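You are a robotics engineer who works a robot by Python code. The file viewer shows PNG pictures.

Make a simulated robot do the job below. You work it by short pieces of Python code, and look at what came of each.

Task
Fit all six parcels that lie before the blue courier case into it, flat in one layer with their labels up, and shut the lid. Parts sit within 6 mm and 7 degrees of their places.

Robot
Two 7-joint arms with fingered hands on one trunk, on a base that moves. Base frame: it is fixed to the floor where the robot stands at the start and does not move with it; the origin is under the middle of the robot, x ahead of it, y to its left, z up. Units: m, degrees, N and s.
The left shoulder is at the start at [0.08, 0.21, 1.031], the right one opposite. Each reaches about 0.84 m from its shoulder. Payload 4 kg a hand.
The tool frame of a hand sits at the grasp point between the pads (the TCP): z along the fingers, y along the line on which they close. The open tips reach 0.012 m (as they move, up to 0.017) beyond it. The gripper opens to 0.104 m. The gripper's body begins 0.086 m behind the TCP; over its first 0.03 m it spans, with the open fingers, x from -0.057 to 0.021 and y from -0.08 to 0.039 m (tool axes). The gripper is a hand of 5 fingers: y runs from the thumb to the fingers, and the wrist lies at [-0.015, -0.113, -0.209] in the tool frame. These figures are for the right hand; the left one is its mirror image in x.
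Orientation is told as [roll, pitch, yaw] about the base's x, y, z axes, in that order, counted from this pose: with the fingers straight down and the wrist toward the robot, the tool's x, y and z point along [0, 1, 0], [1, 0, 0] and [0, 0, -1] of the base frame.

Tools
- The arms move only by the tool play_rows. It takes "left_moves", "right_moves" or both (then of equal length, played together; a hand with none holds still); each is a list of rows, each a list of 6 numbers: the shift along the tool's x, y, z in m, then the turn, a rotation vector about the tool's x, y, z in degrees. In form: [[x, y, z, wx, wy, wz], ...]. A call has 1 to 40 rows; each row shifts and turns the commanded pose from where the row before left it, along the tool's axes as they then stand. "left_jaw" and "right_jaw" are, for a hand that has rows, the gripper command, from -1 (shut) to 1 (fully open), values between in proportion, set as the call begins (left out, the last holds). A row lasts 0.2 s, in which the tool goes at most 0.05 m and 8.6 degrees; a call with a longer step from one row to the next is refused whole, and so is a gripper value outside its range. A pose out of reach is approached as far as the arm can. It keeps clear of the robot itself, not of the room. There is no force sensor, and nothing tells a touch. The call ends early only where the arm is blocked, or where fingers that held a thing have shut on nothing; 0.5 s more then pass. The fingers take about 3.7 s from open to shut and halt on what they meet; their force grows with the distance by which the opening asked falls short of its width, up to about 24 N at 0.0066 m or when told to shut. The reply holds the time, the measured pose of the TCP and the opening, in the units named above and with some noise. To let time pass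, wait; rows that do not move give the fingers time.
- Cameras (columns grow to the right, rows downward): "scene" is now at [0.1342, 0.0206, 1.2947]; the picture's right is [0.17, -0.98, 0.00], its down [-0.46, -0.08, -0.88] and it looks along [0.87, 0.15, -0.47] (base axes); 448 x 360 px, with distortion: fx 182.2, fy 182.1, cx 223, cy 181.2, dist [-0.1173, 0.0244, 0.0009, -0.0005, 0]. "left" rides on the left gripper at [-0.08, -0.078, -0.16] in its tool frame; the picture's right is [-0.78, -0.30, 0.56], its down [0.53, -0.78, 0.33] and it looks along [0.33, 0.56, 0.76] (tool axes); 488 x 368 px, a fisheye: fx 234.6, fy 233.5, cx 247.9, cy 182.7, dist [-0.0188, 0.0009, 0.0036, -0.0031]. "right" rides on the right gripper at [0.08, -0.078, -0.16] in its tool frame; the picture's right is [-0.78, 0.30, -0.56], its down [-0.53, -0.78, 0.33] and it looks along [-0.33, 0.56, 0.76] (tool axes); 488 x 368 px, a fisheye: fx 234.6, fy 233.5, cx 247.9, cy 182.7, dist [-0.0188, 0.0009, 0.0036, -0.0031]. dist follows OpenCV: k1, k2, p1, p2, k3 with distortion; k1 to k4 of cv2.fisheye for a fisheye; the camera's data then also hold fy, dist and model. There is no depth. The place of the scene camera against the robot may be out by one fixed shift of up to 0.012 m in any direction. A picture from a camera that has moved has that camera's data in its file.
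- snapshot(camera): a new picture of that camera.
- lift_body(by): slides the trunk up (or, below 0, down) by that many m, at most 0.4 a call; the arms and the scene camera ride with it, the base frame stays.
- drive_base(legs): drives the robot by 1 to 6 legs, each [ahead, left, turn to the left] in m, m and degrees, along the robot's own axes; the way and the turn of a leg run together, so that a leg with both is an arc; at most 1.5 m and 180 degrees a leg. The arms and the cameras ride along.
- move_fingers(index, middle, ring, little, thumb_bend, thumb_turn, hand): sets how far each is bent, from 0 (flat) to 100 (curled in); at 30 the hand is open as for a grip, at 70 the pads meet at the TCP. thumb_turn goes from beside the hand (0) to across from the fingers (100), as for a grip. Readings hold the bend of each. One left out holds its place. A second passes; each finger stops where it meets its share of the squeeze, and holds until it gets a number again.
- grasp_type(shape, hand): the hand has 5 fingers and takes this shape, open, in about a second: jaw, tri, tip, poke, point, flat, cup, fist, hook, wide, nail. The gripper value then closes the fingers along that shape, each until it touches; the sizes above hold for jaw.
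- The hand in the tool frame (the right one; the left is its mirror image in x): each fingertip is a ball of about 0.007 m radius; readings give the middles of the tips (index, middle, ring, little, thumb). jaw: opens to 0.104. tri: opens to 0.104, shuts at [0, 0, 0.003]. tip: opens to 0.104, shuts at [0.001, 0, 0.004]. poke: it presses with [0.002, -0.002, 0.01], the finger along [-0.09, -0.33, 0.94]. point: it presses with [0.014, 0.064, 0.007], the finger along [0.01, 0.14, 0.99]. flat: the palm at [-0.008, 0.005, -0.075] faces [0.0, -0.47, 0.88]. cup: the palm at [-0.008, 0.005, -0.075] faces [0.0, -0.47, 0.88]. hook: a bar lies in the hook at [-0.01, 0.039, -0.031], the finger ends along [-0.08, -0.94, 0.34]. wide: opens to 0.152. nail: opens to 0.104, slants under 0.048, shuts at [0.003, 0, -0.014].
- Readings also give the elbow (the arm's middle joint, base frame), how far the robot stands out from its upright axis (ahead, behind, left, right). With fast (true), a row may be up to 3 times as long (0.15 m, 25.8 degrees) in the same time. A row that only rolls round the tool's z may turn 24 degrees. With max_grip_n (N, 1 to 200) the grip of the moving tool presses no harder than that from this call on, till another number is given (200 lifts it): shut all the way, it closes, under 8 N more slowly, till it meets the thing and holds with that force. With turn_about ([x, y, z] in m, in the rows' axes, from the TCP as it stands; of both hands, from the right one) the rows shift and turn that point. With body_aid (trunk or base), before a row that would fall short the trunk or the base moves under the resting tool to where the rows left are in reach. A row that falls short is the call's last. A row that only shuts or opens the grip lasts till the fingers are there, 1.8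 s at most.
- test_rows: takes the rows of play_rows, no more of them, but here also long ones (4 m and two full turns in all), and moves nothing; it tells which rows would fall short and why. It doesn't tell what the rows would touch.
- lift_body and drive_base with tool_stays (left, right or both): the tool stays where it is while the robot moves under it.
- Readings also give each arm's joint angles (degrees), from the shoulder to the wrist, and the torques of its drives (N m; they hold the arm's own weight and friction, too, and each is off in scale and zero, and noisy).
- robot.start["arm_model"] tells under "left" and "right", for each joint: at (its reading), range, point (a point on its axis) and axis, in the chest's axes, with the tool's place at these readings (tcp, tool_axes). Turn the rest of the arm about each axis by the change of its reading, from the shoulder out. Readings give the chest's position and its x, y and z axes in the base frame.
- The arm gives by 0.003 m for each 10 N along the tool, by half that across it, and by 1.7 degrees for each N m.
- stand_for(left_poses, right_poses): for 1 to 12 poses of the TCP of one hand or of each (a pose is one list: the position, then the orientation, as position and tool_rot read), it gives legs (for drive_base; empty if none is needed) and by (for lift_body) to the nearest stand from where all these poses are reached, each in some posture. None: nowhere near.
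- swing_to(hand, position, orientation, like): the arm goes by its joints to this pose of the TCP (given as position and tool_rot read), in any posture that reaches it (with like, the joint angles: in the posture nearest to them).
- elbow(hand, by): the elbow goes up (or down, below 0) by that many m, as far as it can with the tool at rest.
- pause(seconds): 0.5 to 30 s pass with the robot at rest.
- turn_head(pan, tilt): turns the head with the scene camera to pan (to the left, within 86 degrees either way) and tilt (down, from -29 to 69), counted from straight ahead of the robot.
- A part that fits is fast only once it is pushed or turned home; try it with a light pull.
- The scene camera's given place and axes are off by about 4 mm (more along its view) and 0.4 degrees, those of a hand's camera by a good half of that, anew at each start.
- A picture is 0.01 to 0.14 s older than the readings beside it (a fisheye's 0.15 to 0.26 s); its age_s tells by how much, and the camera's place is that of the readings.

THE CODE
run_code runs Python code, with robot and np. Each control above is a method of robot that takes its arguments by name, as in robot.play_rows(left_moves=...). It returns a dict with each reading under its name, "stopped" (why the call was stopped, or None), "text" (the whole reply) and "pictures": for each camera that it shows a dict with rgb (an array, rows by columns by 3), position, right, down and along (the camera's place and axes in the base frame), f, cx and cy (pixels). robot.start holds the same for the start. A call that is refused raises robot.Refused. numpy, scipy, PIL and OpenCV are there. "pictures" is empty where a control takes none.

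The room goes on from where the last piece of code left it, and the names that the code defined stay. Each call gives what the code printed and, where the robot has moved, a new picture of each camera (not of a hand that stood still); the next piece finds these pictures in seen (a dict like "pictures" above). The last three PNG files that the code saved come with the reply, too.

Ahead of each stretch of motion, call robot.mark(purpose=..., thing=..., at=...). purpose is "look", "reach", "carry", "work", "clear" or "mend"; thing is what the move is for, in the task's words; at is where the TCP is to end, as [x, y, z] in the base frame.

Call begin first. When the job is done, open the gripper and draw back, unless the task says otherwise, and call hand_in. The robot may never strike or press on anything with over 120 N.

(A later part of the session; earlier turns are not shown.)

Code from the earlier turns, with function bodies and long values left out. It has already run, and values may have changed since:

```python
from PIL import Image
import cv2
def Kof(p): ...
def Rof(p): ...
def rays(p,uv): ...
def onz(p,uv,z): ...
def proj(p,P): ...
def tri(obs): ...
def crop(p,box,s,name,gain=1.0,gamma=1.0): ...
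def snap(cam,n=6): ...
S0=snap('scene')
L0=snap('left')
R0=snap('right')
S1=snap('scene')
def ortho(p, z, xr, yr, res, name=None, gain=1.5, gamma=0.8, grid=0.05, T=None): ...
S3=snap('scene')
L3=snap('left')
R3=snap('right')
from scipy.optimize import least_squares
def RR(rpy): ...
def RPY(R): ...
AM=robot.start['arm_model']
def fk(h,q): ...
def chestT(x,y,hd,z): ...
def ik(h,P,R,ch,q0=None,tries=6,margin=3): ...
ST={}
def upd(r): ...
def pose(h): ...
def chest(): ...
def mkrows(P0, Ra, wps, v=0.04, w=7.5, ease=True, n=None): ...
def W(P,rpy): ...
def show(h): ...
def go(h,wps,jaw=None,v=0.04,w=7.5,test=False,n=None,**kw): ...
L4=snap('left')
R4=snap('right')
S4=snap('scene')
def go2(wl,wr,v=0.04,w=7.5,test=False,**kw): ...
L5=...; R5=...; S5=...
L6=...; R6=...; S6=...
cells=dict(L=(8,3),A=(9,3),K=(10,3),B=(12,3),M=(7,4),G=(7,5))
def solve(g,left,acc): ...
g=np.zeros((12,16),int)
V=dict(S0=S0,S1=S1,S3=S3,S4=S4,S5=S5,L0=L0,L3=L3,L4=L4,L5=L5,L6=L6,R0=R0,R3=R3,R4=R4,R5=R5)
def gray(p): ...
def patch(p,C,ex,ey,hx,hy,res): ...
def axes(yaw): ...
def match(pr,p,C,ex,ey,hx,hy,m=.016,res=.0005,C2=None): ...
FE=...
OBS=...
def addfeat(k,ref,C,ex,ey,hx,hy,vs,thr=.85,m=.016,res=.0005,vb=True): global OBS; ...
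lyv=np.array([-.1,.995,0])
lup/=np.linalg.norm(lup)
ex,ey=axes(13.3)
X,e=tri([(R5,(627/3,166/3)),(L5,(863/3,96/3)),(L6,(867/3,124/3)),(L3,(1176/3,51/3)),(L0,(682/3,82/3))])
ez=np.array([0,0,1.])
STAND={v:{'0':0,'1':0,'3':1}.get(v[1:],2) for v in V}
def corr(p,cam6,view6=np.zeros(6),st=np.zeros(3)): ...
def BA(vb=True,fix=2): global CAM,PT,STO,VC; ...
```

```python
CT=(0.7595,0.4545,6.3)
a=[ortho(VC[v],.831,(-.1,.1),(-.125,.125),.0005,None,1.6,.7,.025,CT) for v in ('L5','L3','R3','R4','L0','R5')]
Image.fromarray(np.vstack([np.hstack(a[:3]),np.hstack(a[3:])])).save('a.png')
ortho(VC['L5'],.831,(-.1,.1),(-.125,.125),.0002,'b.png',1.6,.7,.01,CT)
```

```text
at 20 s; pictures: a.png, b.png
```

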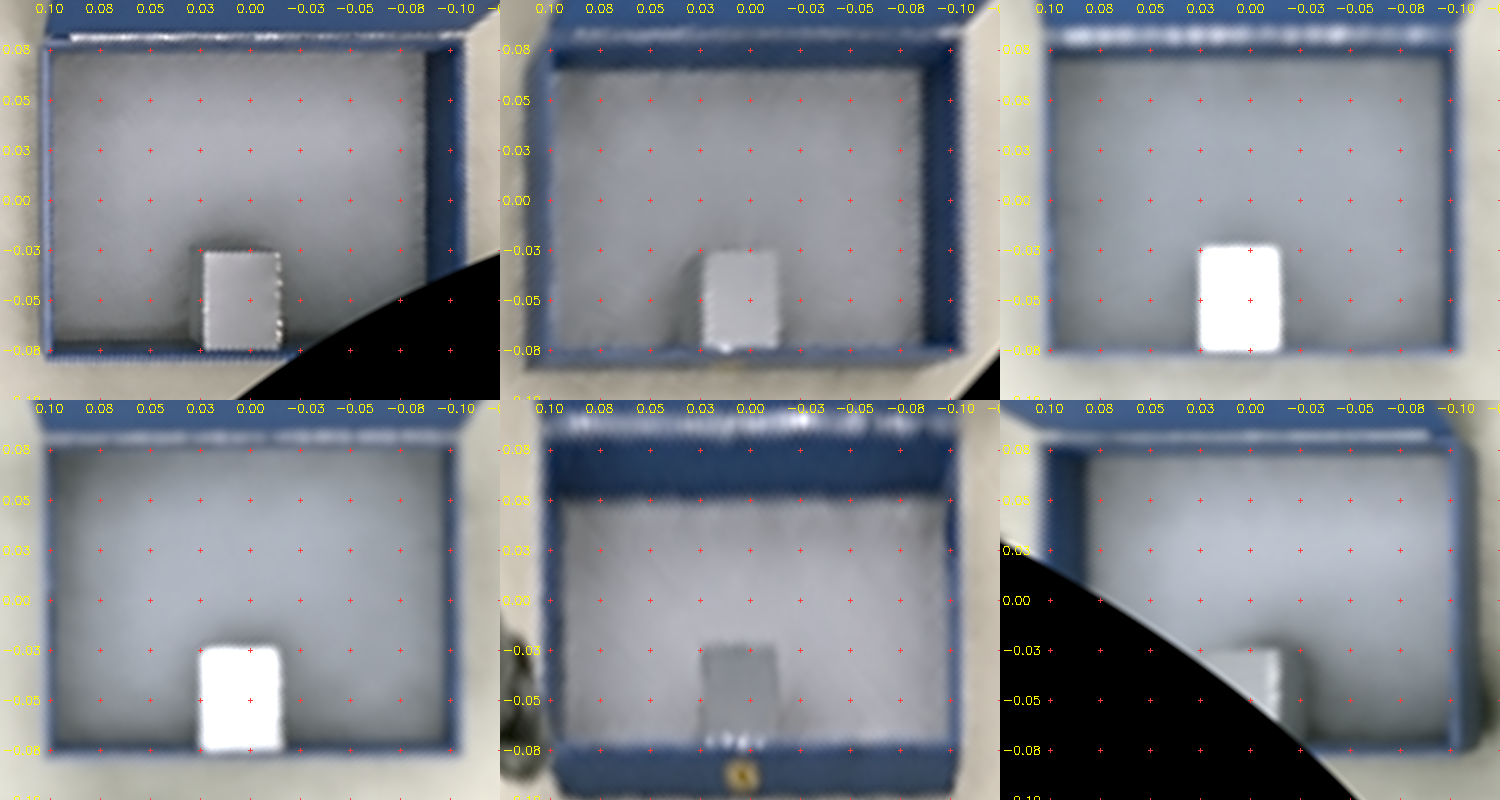

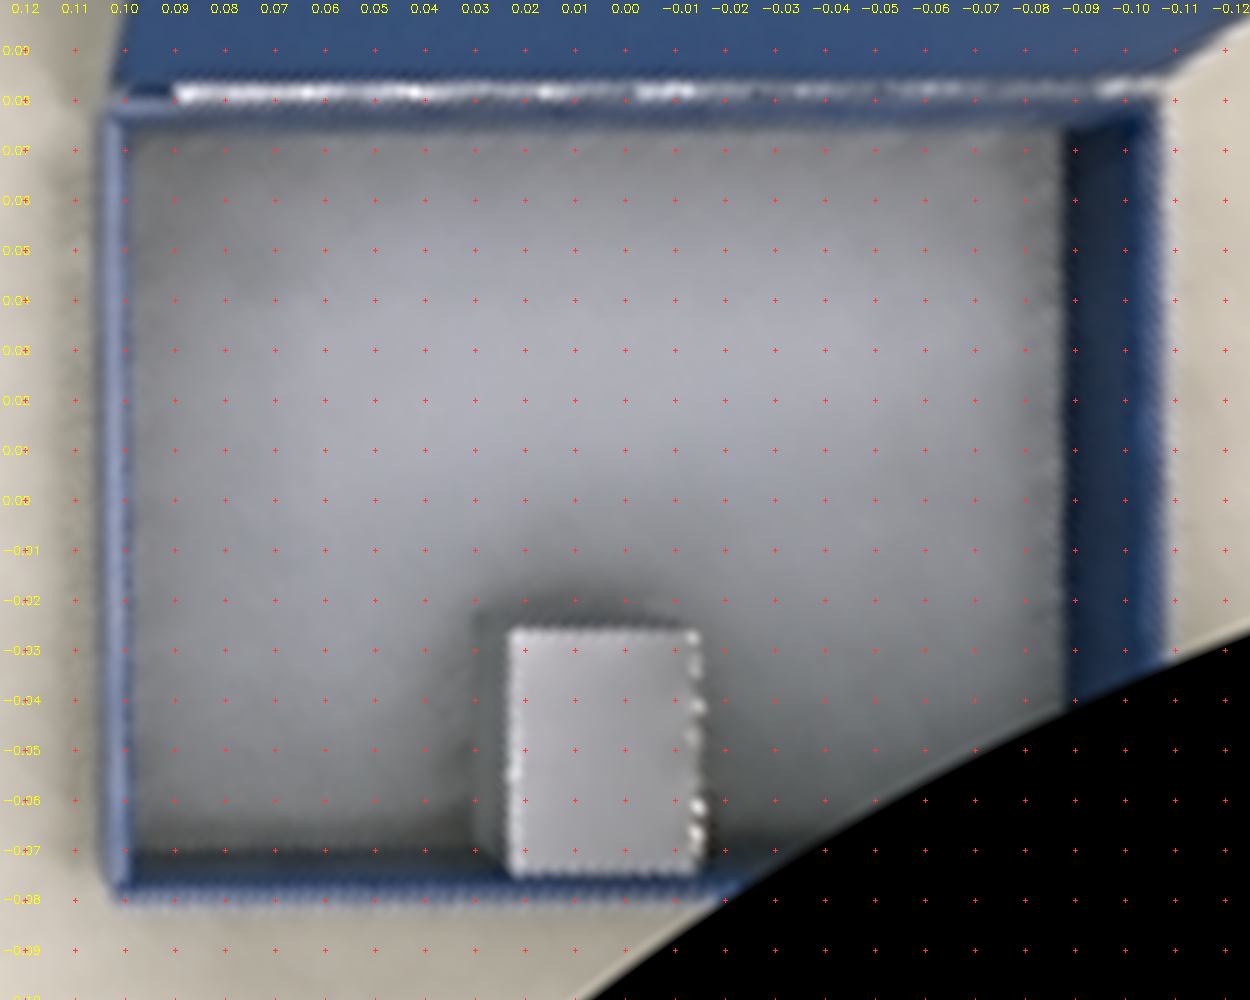

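```python
def seg(a,b,r0,r1,n): return [np.r_[np.array(a)+(np.array(b)-np.array(a))*t,r0+(r1-r0)*t] for t in np.linspace(0,1,n)]
def handsph(h,wd=.104,tuck=0):
    Wp=np.array([-.015,-.113,-.209]);u=np.array([0,.604,.797]);v=np.array([0,.797,-.604]);x=np.array([1.,0,0])
    S=[np.r_[Wp,.048]]
    for t in(.035,.06,.085):
        for a in np.arange(0,6.28,.785):S.append(np.r_[Wp+u*t+.027*(np.cos(a)*x+np.sin(a)*v),.014])
    for xx in(-.042,-.017,.008):S+=seg([-.015+(xx+.017)*.45,-.045,-.118],[xx,.022,-.073],.022,.016,6)
    c=np.array([.08,-.078,-.16])-.014*np.array([-.33,.56,.76]);S.append(np.r_[c,.022]);S+=seg(c,Wp+u*.06,.008,.008,6)
    y=wd/2+.007
    for i,(xx,zz) in enumerate(((.006,.004),(-.011,.004),(-.028,0),(-.043,-.014))):
        m=[[.014,-.007,-.028,-.048][i],.03,-.063]
        if i>=4-tuck: S+=seg(m,[m[0],.03,-.025],.01,.01,3)+seg([m[0],.03,-.025],[xx,0,-.022],.01,.008,3)
        else:
            pip=[(xx+m[0])/2,.028+y*.5,-.028+zz*.5];S+=seg(m,pip,.01,.009,3)+seg(pip,[xx,y,zz],.009,.007,5)
    ip=[.002,-.017-y*.68,-.03];S+=seg([.003,-.035,-.09],ip,.017,.011,5)+seg(ip,[0,-y,.003],.011,.007,4)
    S=np.array(S)
    if h=='left':S[:,0]*=-1
    return S
def drawsph(p,h,P,R,box,s,name,**k):
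    a=crop(p,box,s,None,1.6,.7);S=handsph(h,**k);X=S[:,:3]@R.T+P;uv=proj(p,X)
    rr=np.linalg.norm(proj(p,X+S[:,3:]*np.array(p['down']))-uv,axis=1)
    for q,r in zip(uv,rr):cv2.circle(a,(int((q[0]-box[0]+.5)*s),int((q[1]-box[1]+.5)*s)),int(r*s),(0,255,0),1)
    Image.fromarray(a).save(name)
drawsph(VC['S1'],'left',np.array(robot.start['left_position']),RR(robot.start['left_tool_rot']),(230,55,350,190),8,'a.png')
drawsph(corr(S6,CAM['S']),'left',*pose('left'),(110,100,210,185),12,'b.png')
```

```text
at 20 s; pictures: a.png, b.png
```

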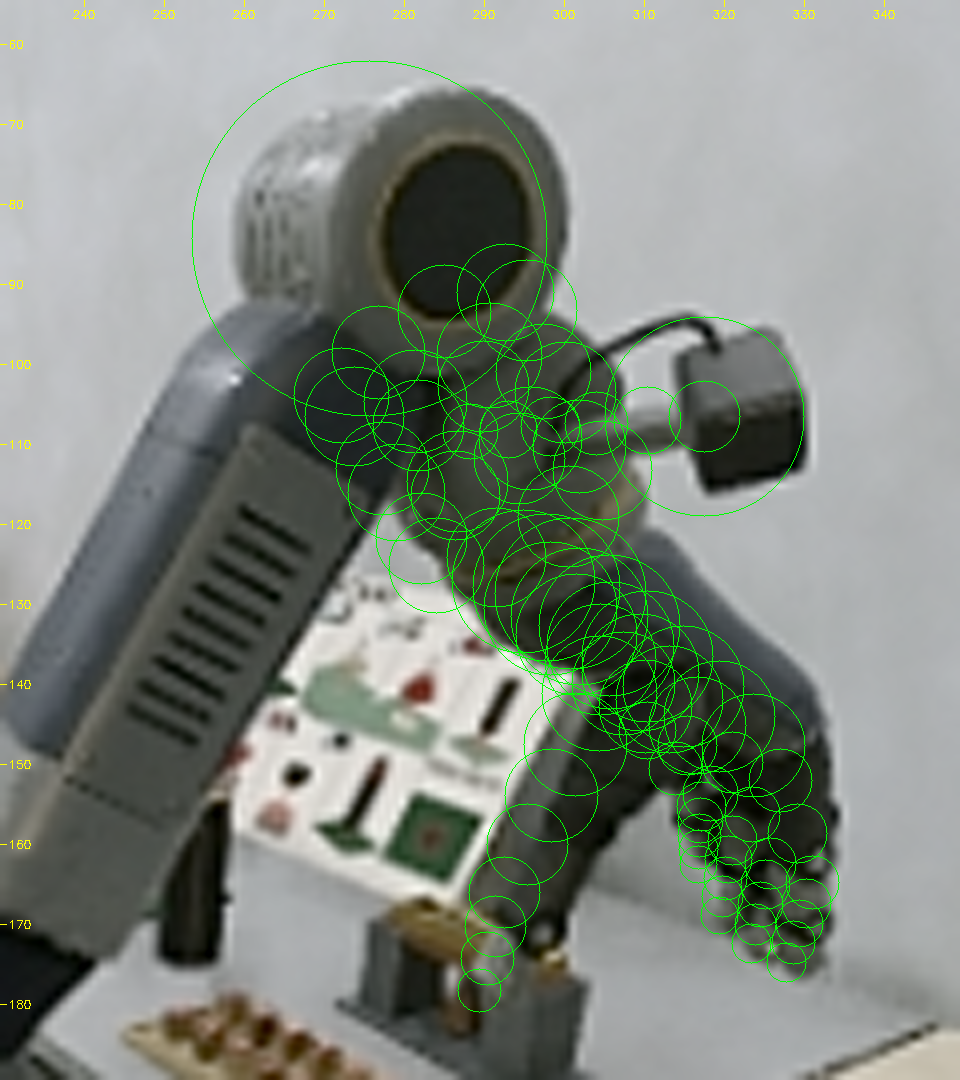

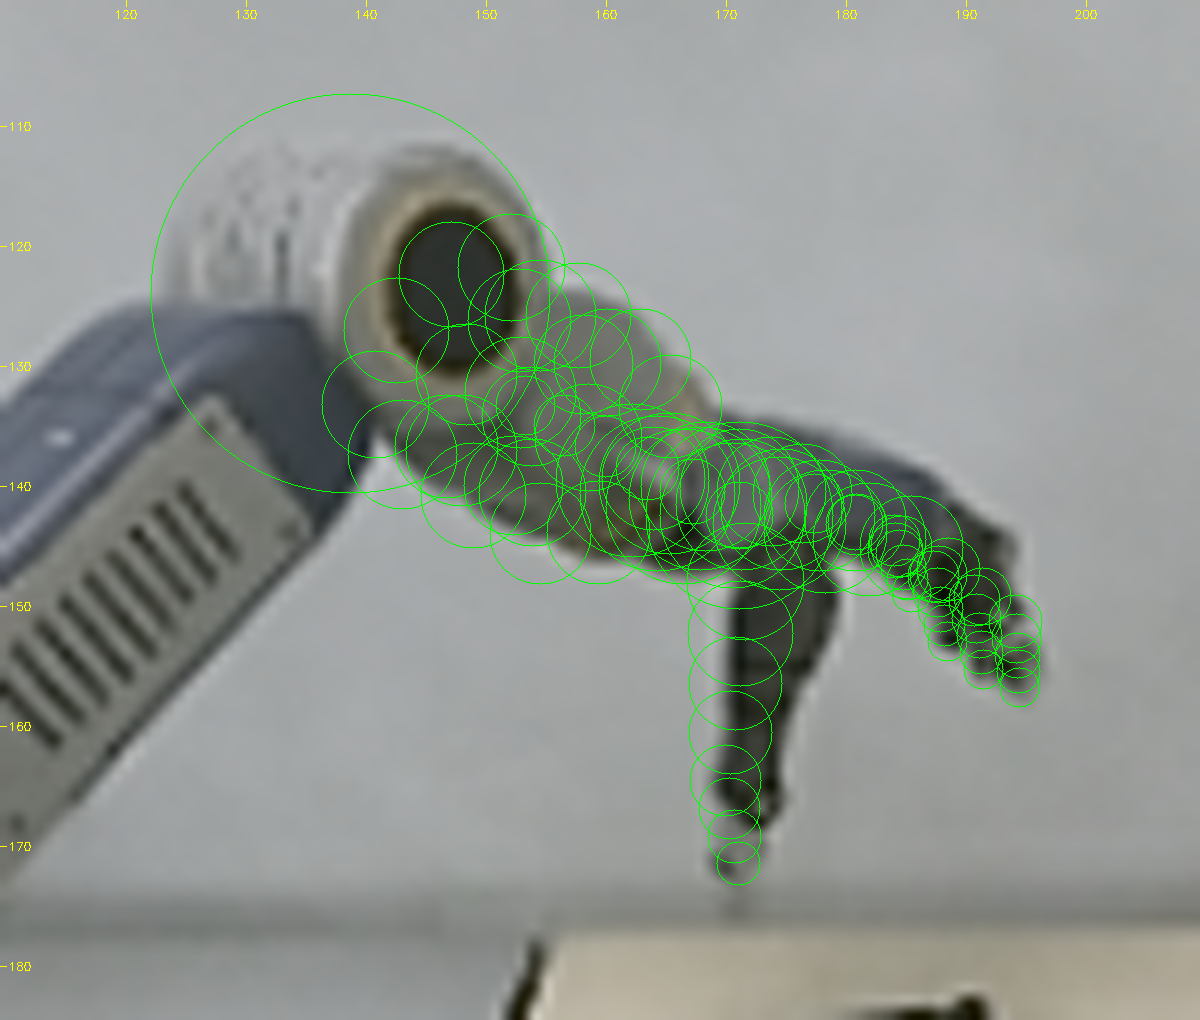

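```python
def handsph(h,wd=.104,tuck=0):
    Wp=np.array([-.015,-.113,-.209]);u=np.array([0,.604,.797]);v=np.array([0,.797,-.604]);x=np.array([1.,0,0])
    S=[np.r_[Wp,.048]]
    for t in(.035,.06,.083):
        for a in np.arange(0,6.28,.785):S.append(np.r_[Wp+u*t+.023*(np.cos(a)*x+np.sin(a)*v),.014])
    for xx in(-.042,-.017,.008):S+=seg([-.015+(xx+.017)*.45,-.042,-.12],[xx,.024,-.077],.024,.018,6)
    c=np.array([.08,-.078,-.16])-.012*np.array([-.33,.56,.76]);S.append(np.r_[c,.023]);S+=seg(c,Wp+u*.06,.008,.008,6)
    y=wd/2+.007
    for i,(xx,zz) in enumerate(((.006,.004),(-.011,.004),(-.028,0),(-.043,-.014))):
        m=[[.014,-.007,-.028,-.048][i],.032,-.063]
        if i>=4-tuck: S+=seg(m,[m[0],.03,-.025],.01,.01,3)+seg([m[0],.03,-.025],[xx,0,-.022],.01,.008,3)
        else:
            pip=[(xx+m[0])/2,.028+y*.55,-.024+zz*.5];S+=seg(m,pip,.01,.009,3)+seg(pip,[xx,y,zz],.009,.007,5)
    ip=[.002,-.014-y*.62,-.03];S+=seg([.003,-.03,-.09],ip,.018,.012,5)+seg(ip,[0,-y,.003],.012,.007,4)
    S=np.array(S)
    if h=='left':S[:,0]*=-1
    return S
def fitrect(p,c,yaw,z,L,Wd,show=None,pad=.012):
    # yaw: direction of the short axis
    res=.00025;a=ortho(p,z,(-Wd/2-pad,Wd/2+pad),(-L/2-pad,L/2+pad),res,None,1,1,0,(c[0],c[1],yaw)).mean(2)
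    bg=np.median(np.r_[a[:8].ravel(),a[-8:].ravel()]);m=(a<(bg+20)/2).astype(np.uint8)
    H,Wn=m.shape;xs=Wd/2+pad-np.arange(H)*res;ys=L/2+pad-np.arange(Wn)*res
    cs=[j for j in range(Wn) if abs(ys[j])<L/2-.006 and m[:,j].any()];rs=[i for i in range(H) if abs(xs[i])<Wd/2-.004 and m[i].any()]
    top=np.array([xs[np.nonzero(m[:,j])[0][0]] for j in cs]);bot=np.array([xs[np.nonzero(m[:,j])[0][-1]] for j in cs])
    lf=np.percentile([ys[np.nonzero(m[i])[0][0]] for i in rs],70);rt=np.percentile([ys[np.nonzero(m[i])[0][-1]] for i in rs],30)
    from scipy.stats import theilslopes
    s1=theilslopes(top[::4],ys[cs][::4])[0];s2=theilslopes(bot[::4],ys[cs][::4])[0]
    ex,ey=axes(yaw);C=np.r_[c[:2],z]+ex*(np.median(top)+np.median(bot))/2+ey*(lf+rt)/2
    return C,round(yaw-np.degrees((s1+s2)/2),1),round(lf-rt,4),round(np.median(top)-np.median(bot),4)
PA=dict(G=([.8165,.671],-34,.078,.054,'L5 L6 L4 L3 R3 R4'),M=([.926,.559],16,.078,.042,'L6 L4'),K=([.993,.44],10,.114,.03,'L6 R4'),L=([.922,.388],10,.09,.03,'L6'),A=([.803,.032],3,.102,.03,'R5 R3 R0 L0'),B=([.722,-.012],15,.138,.03,'R5 R3 R0'))
for k,(c,yaw,Ln,Wd,vs) in PA.items():
    for v in vs.split():print(k,v,fitrect(VC[v],c,yaw,.813,Ln,Wd,pad=.009))
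def toC(X):
    ex,ey=axes(CT[2]);d=np.atleast_2d(X)-[CT[0],CT[1],0];return np.c_[d@ex,d@ey,d[:,2]]
def frC(x,y,z):
    ex,ey=axes(CT[2]);return np.array([CT[0],CT[1],z])+ex*x+ey*y
def lidd(X,ang=18):
    c=toC(X)-[.082,0,.834];s,k=np.sin(np.radians(ang)),np.cos(np.radians(ang))
    q=np.c_[c[:,0]*k-c[:,2]*s,c[:,1],c[:,0]*s+c[:,2]*k]
    def bx(lo,hi): return np.linalg.norm(np.maximum(0,np.maximum(np.array(lo)-q,q-np.array(hi))),axis=1)
    return np.minimum(bx([-.002,-.105,0],[.004,.104,.16]),bx([-.002,-.028,0],[.004,.03,.182]))
def lidclr(h,P,R,**k):
    S=handsph(h,**k);d=lidd(S[:,:3]@R.T+P)-S[:,3];i=d.argmin();return round(d[i]*1000),S[i,:3].round(3).tolist()
for nm,h,c,yaw,wd in(('K','right',[.993,.44],10,.05),('L','right',[.922,.388],10,.05),('M','left',[.926,.559],16,.06),('Kl','right',[.993,.44],100,.135),('Ll','right',[.922,.388],100,.104),('Ml','left',[.926,.559],-74,.1),('Kl','left',[.993,.44],-80,.135)):
    print(nm,h)
    for pit in((0,10) if len(nm)==1 else (0,)):
        print('  pitch',pit,[(ro,lidclr(h,np.r_[c,.82],RR([ro*(1 if h=='right' else -1),pit,yaw]),wd=wd,tuck=2)[0]) for ro in(0,10,20,30,40,50,60)])
```

```text
G L5 (array([0.8151, 0.6751, 0.813 ]), np.float64(-33.3), np.float64(0.0832), np.float64(0.058))
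G L6 (array([0.8168, 0.6746, 0.813 ]), np.float64(-34.7), np.float64(0.0822), np.float64(0.062))
G L4 (array([0.815 , 0.6761, 0.813 ]), np.float64(-33.1), np.float64(0.0808), np.float64(0.0598))
G L3 (array([0.8147, 0.6764, 0.813 ]), np.float64(-33.2), np.float64(0.08), np.float64(0.062))
G R3 (array([0.8153, 0.6742, 0.813 ]), np.float64(-33.4), np.float64(0.08), np.float64(0.0555))
G R4 (array([0.8155, 0.6738, 0.813 ]), np.float64(-33.6), np.float64(0.0805), np.float64(0.0562))
M L6 (array([0.9268, 0.5557, 0.813 ]), np.float64(18.2), np.float64(0.0817), np.float64(0.0458))
M L4 (array([0.9243, 0.5549, 0.813 ]), np.float64(17.1), np.float64(0.0885), np.float64(0.054))
K L6 (array([0.9941, 0.4365, 0.813 ]), np.float64(10.1), np.float64(0.1242), np.float64(0.0335))
K R4 (array([0.9804, 0.433 , 0.813 ]), np.float64(10.4), np.float64(0.1175), np.float64(0.0088))
L L6 (array([0.9211, 0.3887, 0.813 ]), np.float64(14.4), np.float64(0.1062), np.float64(0.0355))
A R5 (array([0.8041, 0.0293, 0.813 ]), np.float64(3.5), np.float64(0.105), np.float64(0.033))
A R3 (array([0.7916, 0.0289, 0.813 ]), np.float64(1.3), np.float64(0.1075), np.float64(0.0055))
A R0 (array([0.7921, 0.0282, 0.813 ]), np.float64(3.2), np.float64(0.103), np.float64(0.0177))
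A L0 (array([0.7929, 0.0288, 0.813 ]), np.float64(1.8), np.float64(0.1108), np.float64(0.021))
B R5 (array([ 0.7201, -0.0099,  0.813 ]), np.float64(13.9), np.float64(0.151), np.float64(0.0355))
B R3 (array([ 0.7331, -0.012 ,  0.813 ]), np.float64(17.8), np.float64(0.1462), np.float64(0.0065))
B R0 (array([ 0.712 , -0.0195,  0.813 ]), np.float64(16.0), np.float64(0.1438), np.float64(0.0172))
K right
  pitch 0 [(0, -16), (10, -21), (20, -20), (30, 3), (40, 0), (50, 1), (60, 26)]
  pitch 10 [(0, 5), (10, 9), (20, 7), (30, 19), (40, 33), (50, 30), (60, 40)]
L right
  pitch 0 [(0, -23), (10, -18), (20, 0), (30, 10), (40, 16), (50, 20), (60, 22)]
  pitch 10 [(0, -14), (10, -11), (20, 5), (30, 18), (40, 21), (50, 22), (60, 23)]
M left
  pitch 0 [(0, -14), (10, -13), (20, -3), (30, 14), (40, 25), (50, 29), (60, 32)]
  pitch 10 [(0, -23), (10, -17), (20, 2), (30, 11), (40, 12), (50, 31), (60, 35)]
Kl right
  pitch 0 [(0, 7), (10, 32), (20, 62), (30, 94), (40, 123), (50, 123), (60, 123)]
Ll right
  pitch 0 [(0, 16), (10, 31), (20, 44), (30, 51), (40, 51), (50, 51), (60, 51)]
Ml left
  pitch 0 [(0, 31), (10, 38), (20, 43), (30, 58), (40, 80), (50, 81), (60, 81)]
Kl left
  pitch 0 [(0, -16), (10, 9), (20, 40), (30, 73), (40, 105), (50, 128), (60, 128)]
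at 20 s; pictures: none, as the robot has not moved
```

```python
def ikbest(h,P,R,ch,n=8,q0=None):
    c,C=ch;Pc=C.T@(np.array(P)-c);Rc=C.T@R;rg=np.array(AM[h]['range']);mid=rg.mean(1);half=(rg[:,1]-rg[:,0])/2
    sg=1 if h=='left' else -1;out=[];rs=np.random.RandomState(1)
    seeds=([np.array(q0,float)] if q0 is not None else [])+[np.array([50,70,-70,90,75,-70,0.]),np.array([50,70,-70,90,-100,70,0.])]+[rs.uniform(rg[:,0],rg[:,1])*.8+mid*.2 for i in range(n)]
    for s in seeds[:n]:
        def f(q):
            p,r,pt=fk(h,q);return np.r_[(p-Pc)*1000,cv2.Rodrigues(r@Rc.T)[0].ravel()*200,((q-mid)/half)**3*1.0]
        o=least_squares(f,np.clip(s,rg[:,0]+1,rg[:,1]-1),bounds=(rg[:,0],rg[:,1]),max_nfev=80)
        pt=fk(h,o.x)[2]
        if np.linalg.norm(o.fun[:6])<1 and not any(np.abs(o.x-x[1]).max()<25 for x in out): out.append((round(o.cost,2),o.x.round(),pt[3].round(2)))
    return sorted(out,key=lambda x:x[0])
CT=(*frC(.001,-.001,0)[:2],6.3);print(CT)
PL=dict(B=(0,.078),A=(-.018,.042),K=(.054,0),L=(.024,-.078),G=(.006,-.018),M=(-.048,-.054))
def lidd(X,ang=18):
    c=toC(X)-[.081,0,.834];s,k=np.sin(np.radians(ang)),np.cos(np.radians(ang))
    q=np.c_[c[:,0]*k-c[:,2]*s,c[:,1],c[:,0]*s+c[:,2]*k]
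    def bx(lo,hi): return np.linalg.norm(np.maximum(0,np.maximum(np.array(lo)-q,q-np.array(hi))),axis=1)
    return np.minimum(bx([-.002,-.105,0],[.004,.105,.16]),bx([-.002,-.027,0],[.004,.031,.182]))
jobs=[('Kpick','right',[.994,.437,.82],[7,0,100],.135),('Kput','right',frC(*PL['K'],.826),[-18,0,96.3],.125),('Lpick','right',[.922,.388,.82],[2,0,101],.104),('Lput','right',frC(.01,-.078,.824),[2,0,6.3],.098),
('Apick','right',[.804,.03,.82],[0,0,3.5],.05),('Aput','right',frC(*PL['A'],.824),[0,0,96.3],.04),('Bpick','right',[.72,-.012,.82],[0,0,15],.05),('Bput','right',frC(*PL['B'],.84),[0,0,96.3],.04),
('Mpick','left',[.927,.557,.82],[0,0,-72.5],.1),('Mput','left',frC(*PL['M'],.84),[0,0,-83.7],.09),('Gpick','left',[.815,.675,.82],[0,0,-33.4],.075),('Gput','left',frC(*PL['G'],.835),[0,0,6.3],.062)]
c,C=chest()
for nm,h,P,rpy,wd in jobs:
    print(nm,lidclr(h,np.array(P),RR(rpy),wd=wd,tuck=2))
    for o in ikbest(h,P,RR(rpy),(c,C),n=4)[:3]:print('   ',o)
```

```text
(np.float64(0.7606036952665463), np.float64(0.4536157733556359), 6.3)
Kpick (25, [0.084, -0.085, -0.169])
    (np.float64(0.14), array([  2.,  62., -47.,  20.,  81., -75., -81.]), array([ 0.34, -0.23, -0.15]))
    (np.float64(0.15), array([  4.,  66., -75.,  20., -73.,  71.,  99.]), array([ 0.35, -0.25, -0.12]))
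    (np.float64(0.29), array([-16.,  72., 107.,  20., 118.,  78.,  79.]), array([ 0.35, -0.11, -0.09]))
Kput (-10, [-0.048, 0.03, -0.025])
    (np.float64(0.04), array([ 39.,  36., -92.,  98.,  39., -55., -34.]), array([ 0.2 , -0.34, -0.24]))
    (np.float64(0.39), array([  36.,   20.,  -76.,   98., -147.,   63.,  132.]), array([ 0.15, -0.29, -0.28]))
    (np.float64(0.59), array([-71.,  81., 128.,  98., 151.,  67.,  33.]), array([ 0.16,  0.07, -0.03]))
Lpick (19, [0.001, -0.016, -0.103])
    (np.float64(0.04), array([ 30.,  52., -75.,  63.,  85., -69., -66.]), array([ 0.27, -0.35, -0.19]))
    (np.float64(0.09), array([ 31.,  58., -85.,  63., -86.,  63., 114.]), array([ 0.28, -0.36, -0.16]))
Lput (3, [-0.01, 0.058, -0.016])
    (np.float64(0.06), array([-26.,  -7., -15., 112., -27., -78.,  47.]), array([ 0.03, -0.24, -0.3 ]))
    (np.float64(0.23), array([  57.,   22., -115.,  111.,  -14.,  -86.,   69.]), array([ 0.13, -0.32, -0.28]))
    (np.float64(0.67), array([  11.,   80., -133.,  111., -153.,   78.,  -45.]), array([ 0.37, -0.28, -0.04]))
Apick (286, [0.084, -0.085, -0.169])
    (np.float64(0.05), array([ -1., -17.,  47., 114.,  32., -70., -33.]), array([-0.02, -0.2 , -0.28]))
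    (np.float64(0.81), array([  99.,   89., -144.,  114.,   -2.,  -25.,   92.]), array([ 0.02, -0.51,  0.01]))
Aput (41, [-0.048, 0.03, -0.025])
    (np.float64(0.03), array([ 27.,  39., -89.,  94.,  52., -59., -22.]), array([ 0.24, -0.31, -0.23]))
    (np.float64(0.4), array([  21.,   23.,  -68.,   94., -138.,   71.,  146.]), array([ 0.17, -0.27, -0.28]))
    (np.float64(0.61), array([   5.,   90., -135.,   94., -123.,   10., -146.]), array([ 0.38, -0.25,  0.01]))
Bpick (351, [0.01, 0.046, -0.022])
    (np.float64(0.09), array([  2., -25.,  62., 112.,  54., -80., -60.]), array([-0.06, -0.19, -0.27]))
Bput (29, [-0.048, 0.03, -0.025])
    (np.float64(0.03), array([ 16.,  46., -85.,  88.,  57., -57., -17.]), array([ 0.28, -0.29, -0.21]))
    (np.float64(0.41), array([   7.,   30.,  -59.,   88., -136.,   70.,  150.]), array([ 0.21, -0.25, -0.27]))
    (np.float64(0.44), array([-78.,  80., 119.,  88., 138.,  72.,  65.]), array([ 0.12,  0.08, -0.04]))
Mpick (30, [-0.001, -0.05, -0.153])
    (np.float64(0.04), array([ 28.,  57., -74.,  53.,  90., -67., -72.]), array([ 0.29,  0.34, -0.17]))
    (np.float64(0.07), array([ 28.,  58., -76.,  53., -88.,  66., 108.]), array([ 0.29,  0.34, -0.16]))
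    (np.float64(0.26), array([-26.,  76., 114.,  53., 121.,  82.,  55.]), array([ 0.33,  0.06, -0.06]))
Mput (75, [0.048, 0.03, -0.025])
    (np.float64(0.07), array([ 45.,  34., -94., 104.,  59., -72., -43.]), array([ 0.18,  0.34, -0.25]))
    (np.float64(0.28), array([  45.,   34.,  -94.,  104., -121.,   71.,  137.]), array([ 0.18,  0.34, -0.25]))
    (np.float64(0.86), array([   8.,   99., -145.,  104., -137.,   -3., -140.]), array([0.37, 0.26, 0.07]))
Gpick (63, [-0.01, 0.052, -0.022])
    (np.float64(0.08), array([ 73.,  33., -77.,  89.,  57., -69., -44.]), array([ 0.11,  0.37, -0.25]))
    (np.float64(0.1), array([ 20.,  15.,  -0.,  89.,  34., -88., -63.]), array([ 0.13,  0.23, -0.29]))
    (np.float64(0.29), array([  70.,   28.,  -70.,   89., -127.,   73.,  133.]), array([ 0.11,  0.34, -0.27]))
Gput (21, [0.009, 0.049, -0.022])
    (np.float64(0.05), array([-28.,  -3., -14., 111., -22., -77.,  35.]), array([ 0.05,  0.23, -0.3 ]))
    (np.float64(0.15), array([  45.,   22., -105.,  111.,  -10.,  -83.,   57.]), array([ 0.15,  0.3 , -0.28]))
    (np.float64(0.62), array([  11.,   80., -128.,  111., -154.,   74.,  -60.]), array([ 0.37,  0.28, -0.04]))
at 20 s; pictures: none, as the robot has not moved
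```

```python
robot.mark(purpose="reach",thing="114 mm parcel behind the lid",at=[0.994,0.437,0.82])
r=upd(robot.swing_to(hand='right',position=[0.96,0.36,1.085],orientation=[5,0,85],like=[25,85,-80,60,85,-65,-60]));show('right');print(ST['right_elbow'])
r=upd(robot.move_fingers(hand='right',index=17,middle=17,ring=100,little=100,thumb_bend=17));show('right');print(ST['right_fingertips'])
R7=snap('right');L7=snap('left');S7=snap('scene')
crop(R7,(0,0,488,368),3,'a.png',1.4,.8);crop(L7,(0,0,488,368),3,'b.png',1.5,.8)
```

```text
right stopped: None [0.9606, 0.3621, 1.0845] [5.2, 0.1, 85.0] w 0.1039 q [36.3, 86.0, -70.6, 73.1, 105.3, -79.5, -34.1] bend [30.0, 30.0, 30.0, 30.0, 30.0, 97.0] tq [0.1, 19.86, 4.8, 1.41, 0.66, 0.7, -0.05]
[0.7994, 0.0207, 1.1999]
right stopped: None [0.9607, 0.3621, 1.0846] [5.2, 0.1, 85.1] w 0.1272 q [36.3, 86.0, -70.6, 73.1, 105.3, -79.6, -34.1] bend [20.0, 17.0, 69.0, 65.0, 17.0, 98.0] tq [0.42, 18.92, 4.82, 1.61, 0.71, 0.74, -0.11]
[[0.0081, 0.072, -0.003], [-0.011, 0.0813, -0.0016], [-0.028, 0.0109, -0.0021], [-0.042, 0.0124, -0.0094], [-0.0004, -0.0701, -0.0034]]
at 27 s; pictures: scene, right, a.png, b.png
```

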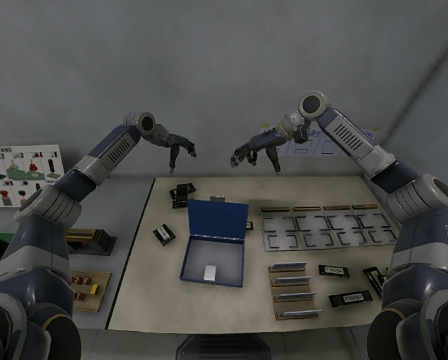

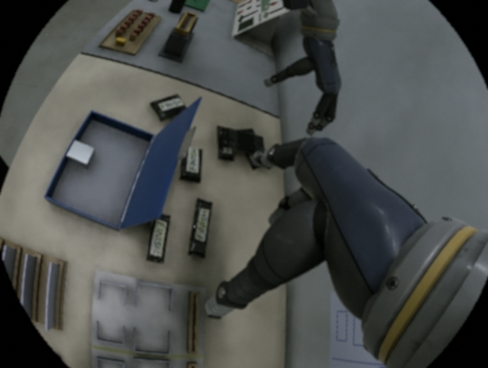

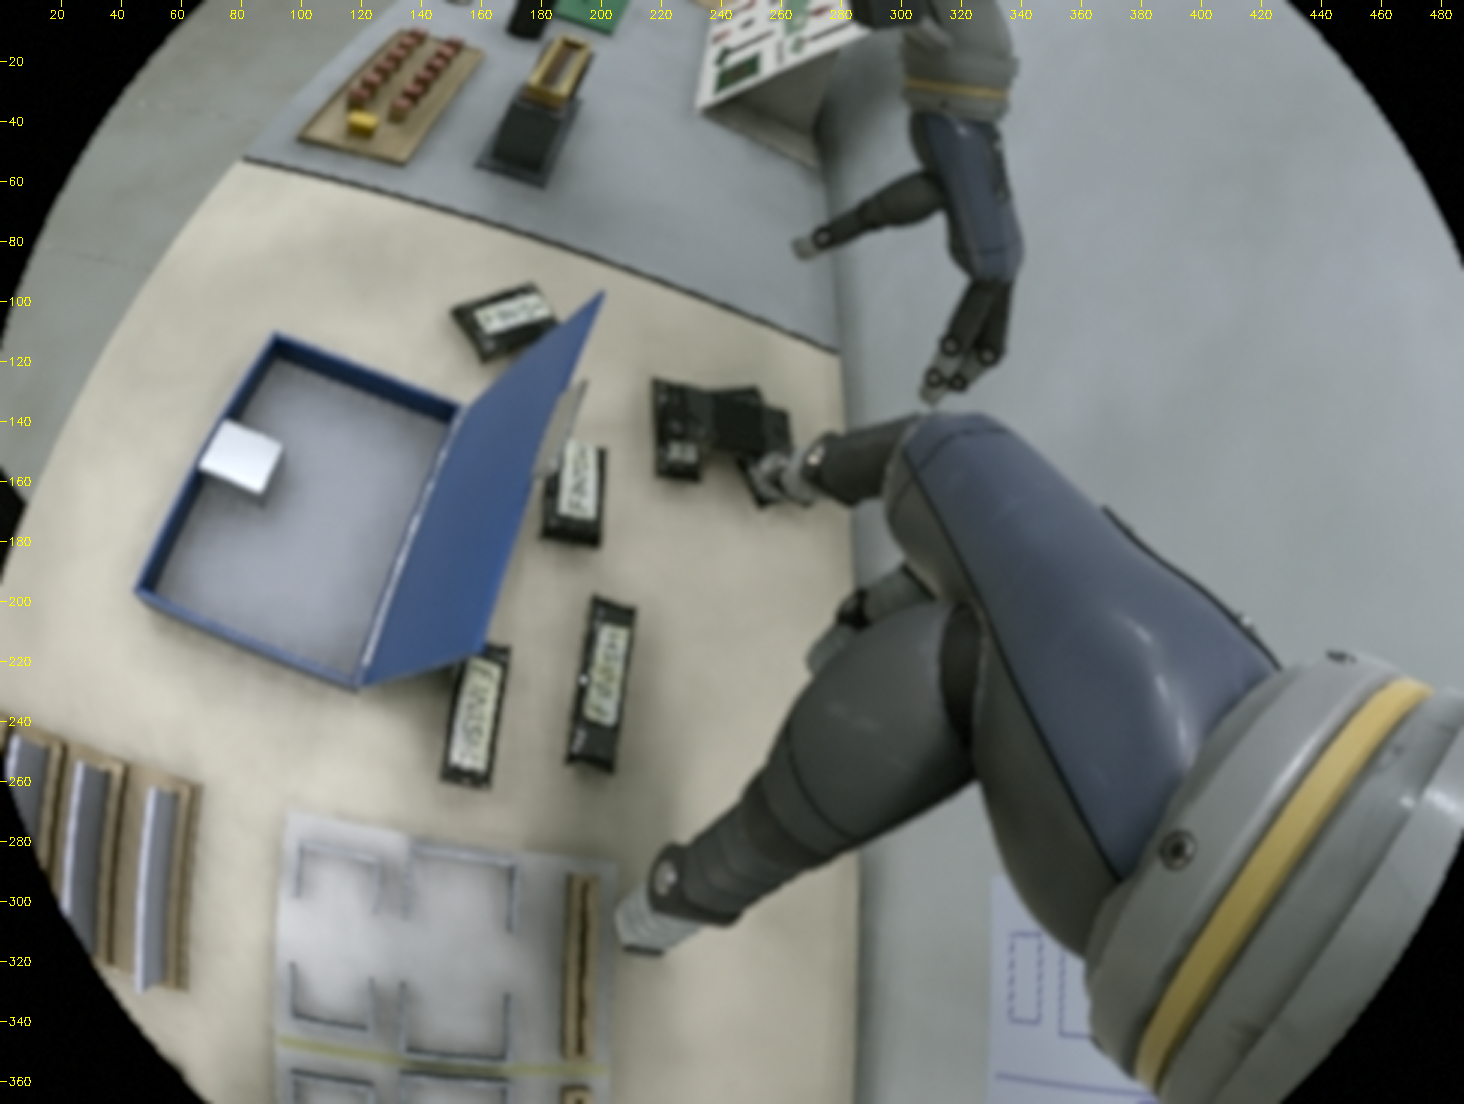

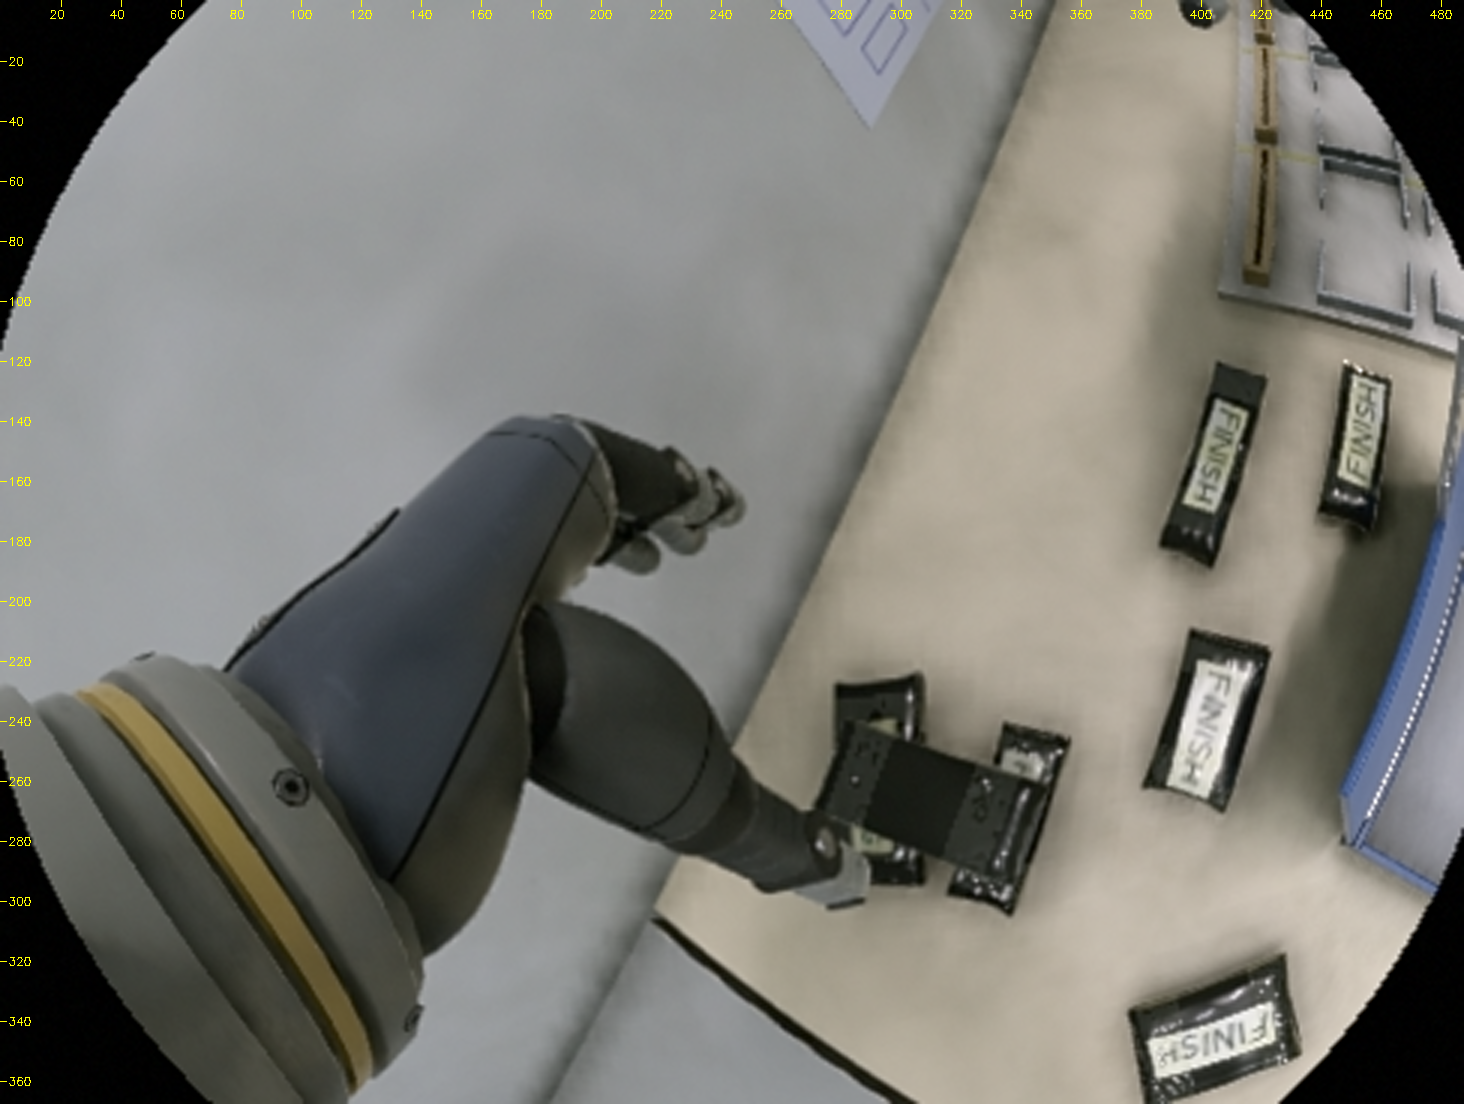

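```python
FD={k:(v[0],*axes(v[2]),v[3],v[4]) for k,v in FE.items()}
FD.update(lock=('L5',*axes(6.3),.033,.026),tabFL=('L3',*axes(13.3),.03,.03),tabBL=('L6',*axes(13.3),.03,.03),brdFL=('R5',*axes(13.3),.014,.014),brdBL=('L5',*axes(13.3),.012,.012),yel=('L4',*axes(13.3),.02,.016),E=('R5',*axes(3),.015,.045),lidTL=('L3',lup,lyv,.014,.014),lidTR=('L0',lup,lyv,.014,.014))
def addview(n,p,feats,thr=.8,st=2):
    global OBS
    V[n]=p;STAND[n]=st;q=corr(p,CAM[n[0]]);VC[n]=q;OBS=[o for o in OBS if o[1]!=n]
    for k in feats.split():
        ref,ex,ey,hx,hy=FD[k];uv0=[o[2] for o in OBS if o[0]==k and o[1]==ref][0]
        d=rays(VC[ref],uv0)[0];nn=np.cross(ex,ey);C=VC[ref]['position']+d*((PT[k]-VC[ref]['position'])@nn)/(d@nn)
        uv,s,X=match(VC[ref],q,C,ex,ey,hx,hy,m=.008)
        print(n,k,round(float(s),2),None if X is None else ((X-PT[k])*1000).round(1))
        if s>thr:OBS.append((k,n,uv))
print(L7['position']-L6['position'],L7['along']-L6['along'])
addview('R7',R7,'K L M G lock tabFL tabBL brdFL brdBL')
addview('L7',L7,'K L M G tabBL brdBL')
addview('S7',S7,'A B G lock tabFL tabBL brdFL lidTR')
BA()
```

```text
[-0.0002 -0.0007 -0.0003] [ 0.0017 -0.0014  0.0012]
R7 K 0.96 [-2.2  4.7  0. ]
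R7 L 0.96 [-1.7  3.3  0. ]
R7 M 0.87 [-2.2  5.9  0. ]
R7 G 0.92 [-2.1  4.6  0. ]
R7 lock 0.85 [-2.3  5.3  0. ]
R7 tabFL 0.86 [-3.1  4.5  0. ]
R7 tabBL 0.92 [-2.8  5.1  0. ]
R7 brdFL 0.91 [-1.9  4.7  0. ]
R7 brdBL 0.0 None
L7 K 0.95 [-1.5 -1.1  0. ]
L7 L 0.96 [-1.2 -1.4  0. ]
L7 M 0.98 [-1.6 -1.7  0. ]
L7 G 0.97 [-1.6 -2.   0. ]
L7 tabBL 0.99 [-3.6 -3.2  0. ]
L7 brdBL 0.93 [-1.2 -0.3  0. ]
S7 A 0.92 [0.5 0.1 0. ]
S7 B 0.91 [ 0.5 -0.7  0. ]
S7 G 0.94 [0.6 0.3 0. ]
S7 lock 0.79 [-0.2 -0.4  0. ]
S7 tabFL 0.88 [ 0.8 -0.3  0. ]
S7 tabBL 0.91 [-1.6  0.4  0. ]
S7 brdFL 0.81 [ 1.2 -0.6  0. ]
S7 lidTR 0.95 [ 0.  -1.  -0.3]
rms 0.12543178431531085
S [ 2.1393  6.6857 -5.2607] [-0.0461 -0.1027  0.1628] sd [1.6 2.  1.4]
L [-0.9472  0.7165 -0.2703] [-0.2038  0.0073 -0.1578] sd [1.4 1.3 1.5]
R [0.6855 1.8265 1.7217] [-0.0017  0.1353 -0.2786] sd [1.3 1.3 1.4]
stand [[ 0.7345 -0.9177]
 [-0.2591  0.8617]
 [ 0.      0.    ]] [ 0.1709 -0.0087  0.    ]
S0 [-0.  -0.2  0.1] [-0.07 -0.02 -0.03] 4
S1 [-0.2  0.5 -0. ] [0.07 0.03 0.15] 3
S3 [ 0.  -0.2  0. ] [-0.05  0.   -0.03] 14
S4 [-0.1  0.1  0.1] [ 0.01 -0.01  0.01] 6
S5 [-0.1 -0.1 -0. ] [ 0.01  0.03 -0.08] 7
L0 [ 0.1 -0.1  0. ] [-0.02  0.02 -0.06] 7
L3 [-0.1  0.1  0.1] [-0.03 -0.01  0.  ] 8
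L4 [ 0.4 -0.1 -0.3] [-0.04 -0.08  0.05] 9
L5 [ 0.2  0.5 -0.4] [0.12 0.   0.05] 3
L6 [-0.9 -0.6  0.1] [-0.08  0.11  0.06] 6
R0 [ 0.2 -0.3  0. ] [-0.07  0.04  0.06] 3
R3 [0.1 0.3 0.1] [ 0.05 -0.01 -0.02] 7
R4 [ 0.3 -0.4  0.2] [-0.07 -0.05 -0.03] 6
R5 [-0.1  0.6 -0.5] [ 0.08 -0.    0.04] 13
R7 [ 0.2 -0.5  0.1] [-0.04 -0.03 -0.03] 8
L7 [0.3 0.5 0.5] [ 0.07 -0.07 -0.06] 6
S7 [-0.2  0.1 -0. ] [ 0.01  0.04 -0.01] 7
A [0.8022 0.0312 0.8218] [1.2 1.2 2.4]
B [ 0.72   -0.0158  0.8265] [1.2 1.3 2.4]
E [ 0.8025 -0.1721  0.8393] [1.7 4.7 5.5]
F [ 0.8474 -0.2766  0.8254] [1.8 2.4 2.8]
G [0.8135 0.6733 0.8218] [1.1 1.1 2.1]
K [0.9921 0.4384 0.8227] [1.  1.  2.1]
L [0.9211 0.3797 0.8201] [0.9 0.9 2.1]
M [0.9234 0.5649 0.8253] [1.  1.  2.3]
brdBL [1.0372 0.3248 0.8056] [1.2 1.4 2.4]
brdFL [0.8382 0.2739 0.8114] [0.9 0.9 2.3]
disc [0.4302 1.1897 0.8076] [2.1 3.5 4.4]
lidTL [0.8766 0.5719 0.9841] [1.1 1.  2.1]
lidTR [0.8992 0.3703 0.984 ] [1.1 1.  2. ]
lock [0.7065 0.4544 0.8313] [0.9 0.9 2.1]
post0 [1.2593 0.3185 0.9585] [2.2 1.4 2.4]
postT0 [1.2622 0.3138 1.0203] [4.5 1.6 3.1]
postT1 [1.286  0.2148 1.0208] [5.8 1.5 3.6]
postT2 [1.315  0.1152 1.0183] [8.3 2.1 4.6]
postT3 [1.3413 0.0142 1.018 ] [5.8 2.2 3.3]
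tabBL [1.1107 0.8726 0.7986] [1.8 1.7 2.5]
tabFL [0.4709 0.7161 0.7987] [1.3 1.3 2.5]
yel [0.5532 0.8115 0.828 ] [1.4 1.5 2.9]
at 27 s; pictures: none, as the robot has not moved
```

```python
def boxdraw(a,p,box,s,c,yaw,Ln,Wd,z0,z1,col=(0,255,0)):
    ex,ey=axes(yaw);cs=[np.r_[c[:2],0]+ex*i*Wd/2+ey*j*Ln/2 for i,j in((1,1),(1,-1),(-1,-1),(-1,1))]
    E=[(cs[i]+[0,0,z],cs[(i+1)%4]+[0,0,z]) for i in range(4) for z in{z0,z1}]+[(q+[0,0,z0],q+[0,0,z1]) for q in cs]
    for A_,B_ in E:
        uv=(proj(p,np.linspace(A_,B_,12))-box[:2]+.5)*s;cv2.polylines(a,[np.round(uv).astype(np.int32)],False,col,1)
def viewbox(p,c,yaw,Ln,Wd,z0,z1,size=700,pad=10):
    ex,ey=axes(yaw);uv=proj(p,[np.r_[c[:2],z]+ex*i*Wd/2+ey*j*Ln/2 for i in(1,-1) for j in(1,-1) for z in(z0,z1)])
    m=(uv.max(0)+uv.min(0))/2;h=min(178,int((uv.max(0)-uv.min(0)).max()/2+pad));H,Wn=p['rgb'].shape[:2]
    x0=int(np.clip(m[0]-h,0,Wn-2*h));y0=int(np.clip(m[1]-h,0,H-2*h));box=(x0,y0,x0+2*h,y0+2*h);s=size/(2*h)
    a=crop(p,box,s,None,1.8,.65);boxdraw(a,p,np.array(box),s,c,yaw,Ln,Wd,z0,z1);return cv2.resize(a,(size,size))
PP=dict(K=([.9945,.4385],10,.114,.03),L=([.9225,.3885],10.5,.09,.03),M=([.9265,.5565],17.3,.078,.042),G=([.8155,.6735],-33.5,.078,.054),A=([.804,.030],3.5,.102,.03),B=([.7215,-.0115],14.5,.138,.03))
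Image.fromarray(np.vstack([np.hstack([viewbox(VC[v],*PP[k],.802,.822,600) for v in('L6','R7')]) for k in 'KL'])).save('a.png')
ortho(VC['R7'],.831,(-.1,.1),(-.125,.125),.0002,'b.png',1.6,.7,.01,CT)
print(go('right',[W([1.0,.44,.98],[7,0,100]),W([.993,.438,.87],[7,0,100]),W([.992,.438,.815],[7,0,100])],test=True))
```

```text
every row is in reach
right fingertips at the last pose, as now bent (base frame): [[0.973, 0.506, 0.82], [0.989, 0.518, 0.816], [1.018, 0.452, 0.815], [1.032, 0.455, 0.82], [1.006, 0.367, 0.818]]
at 27 s; pictures: scene, a.png, b.png
```

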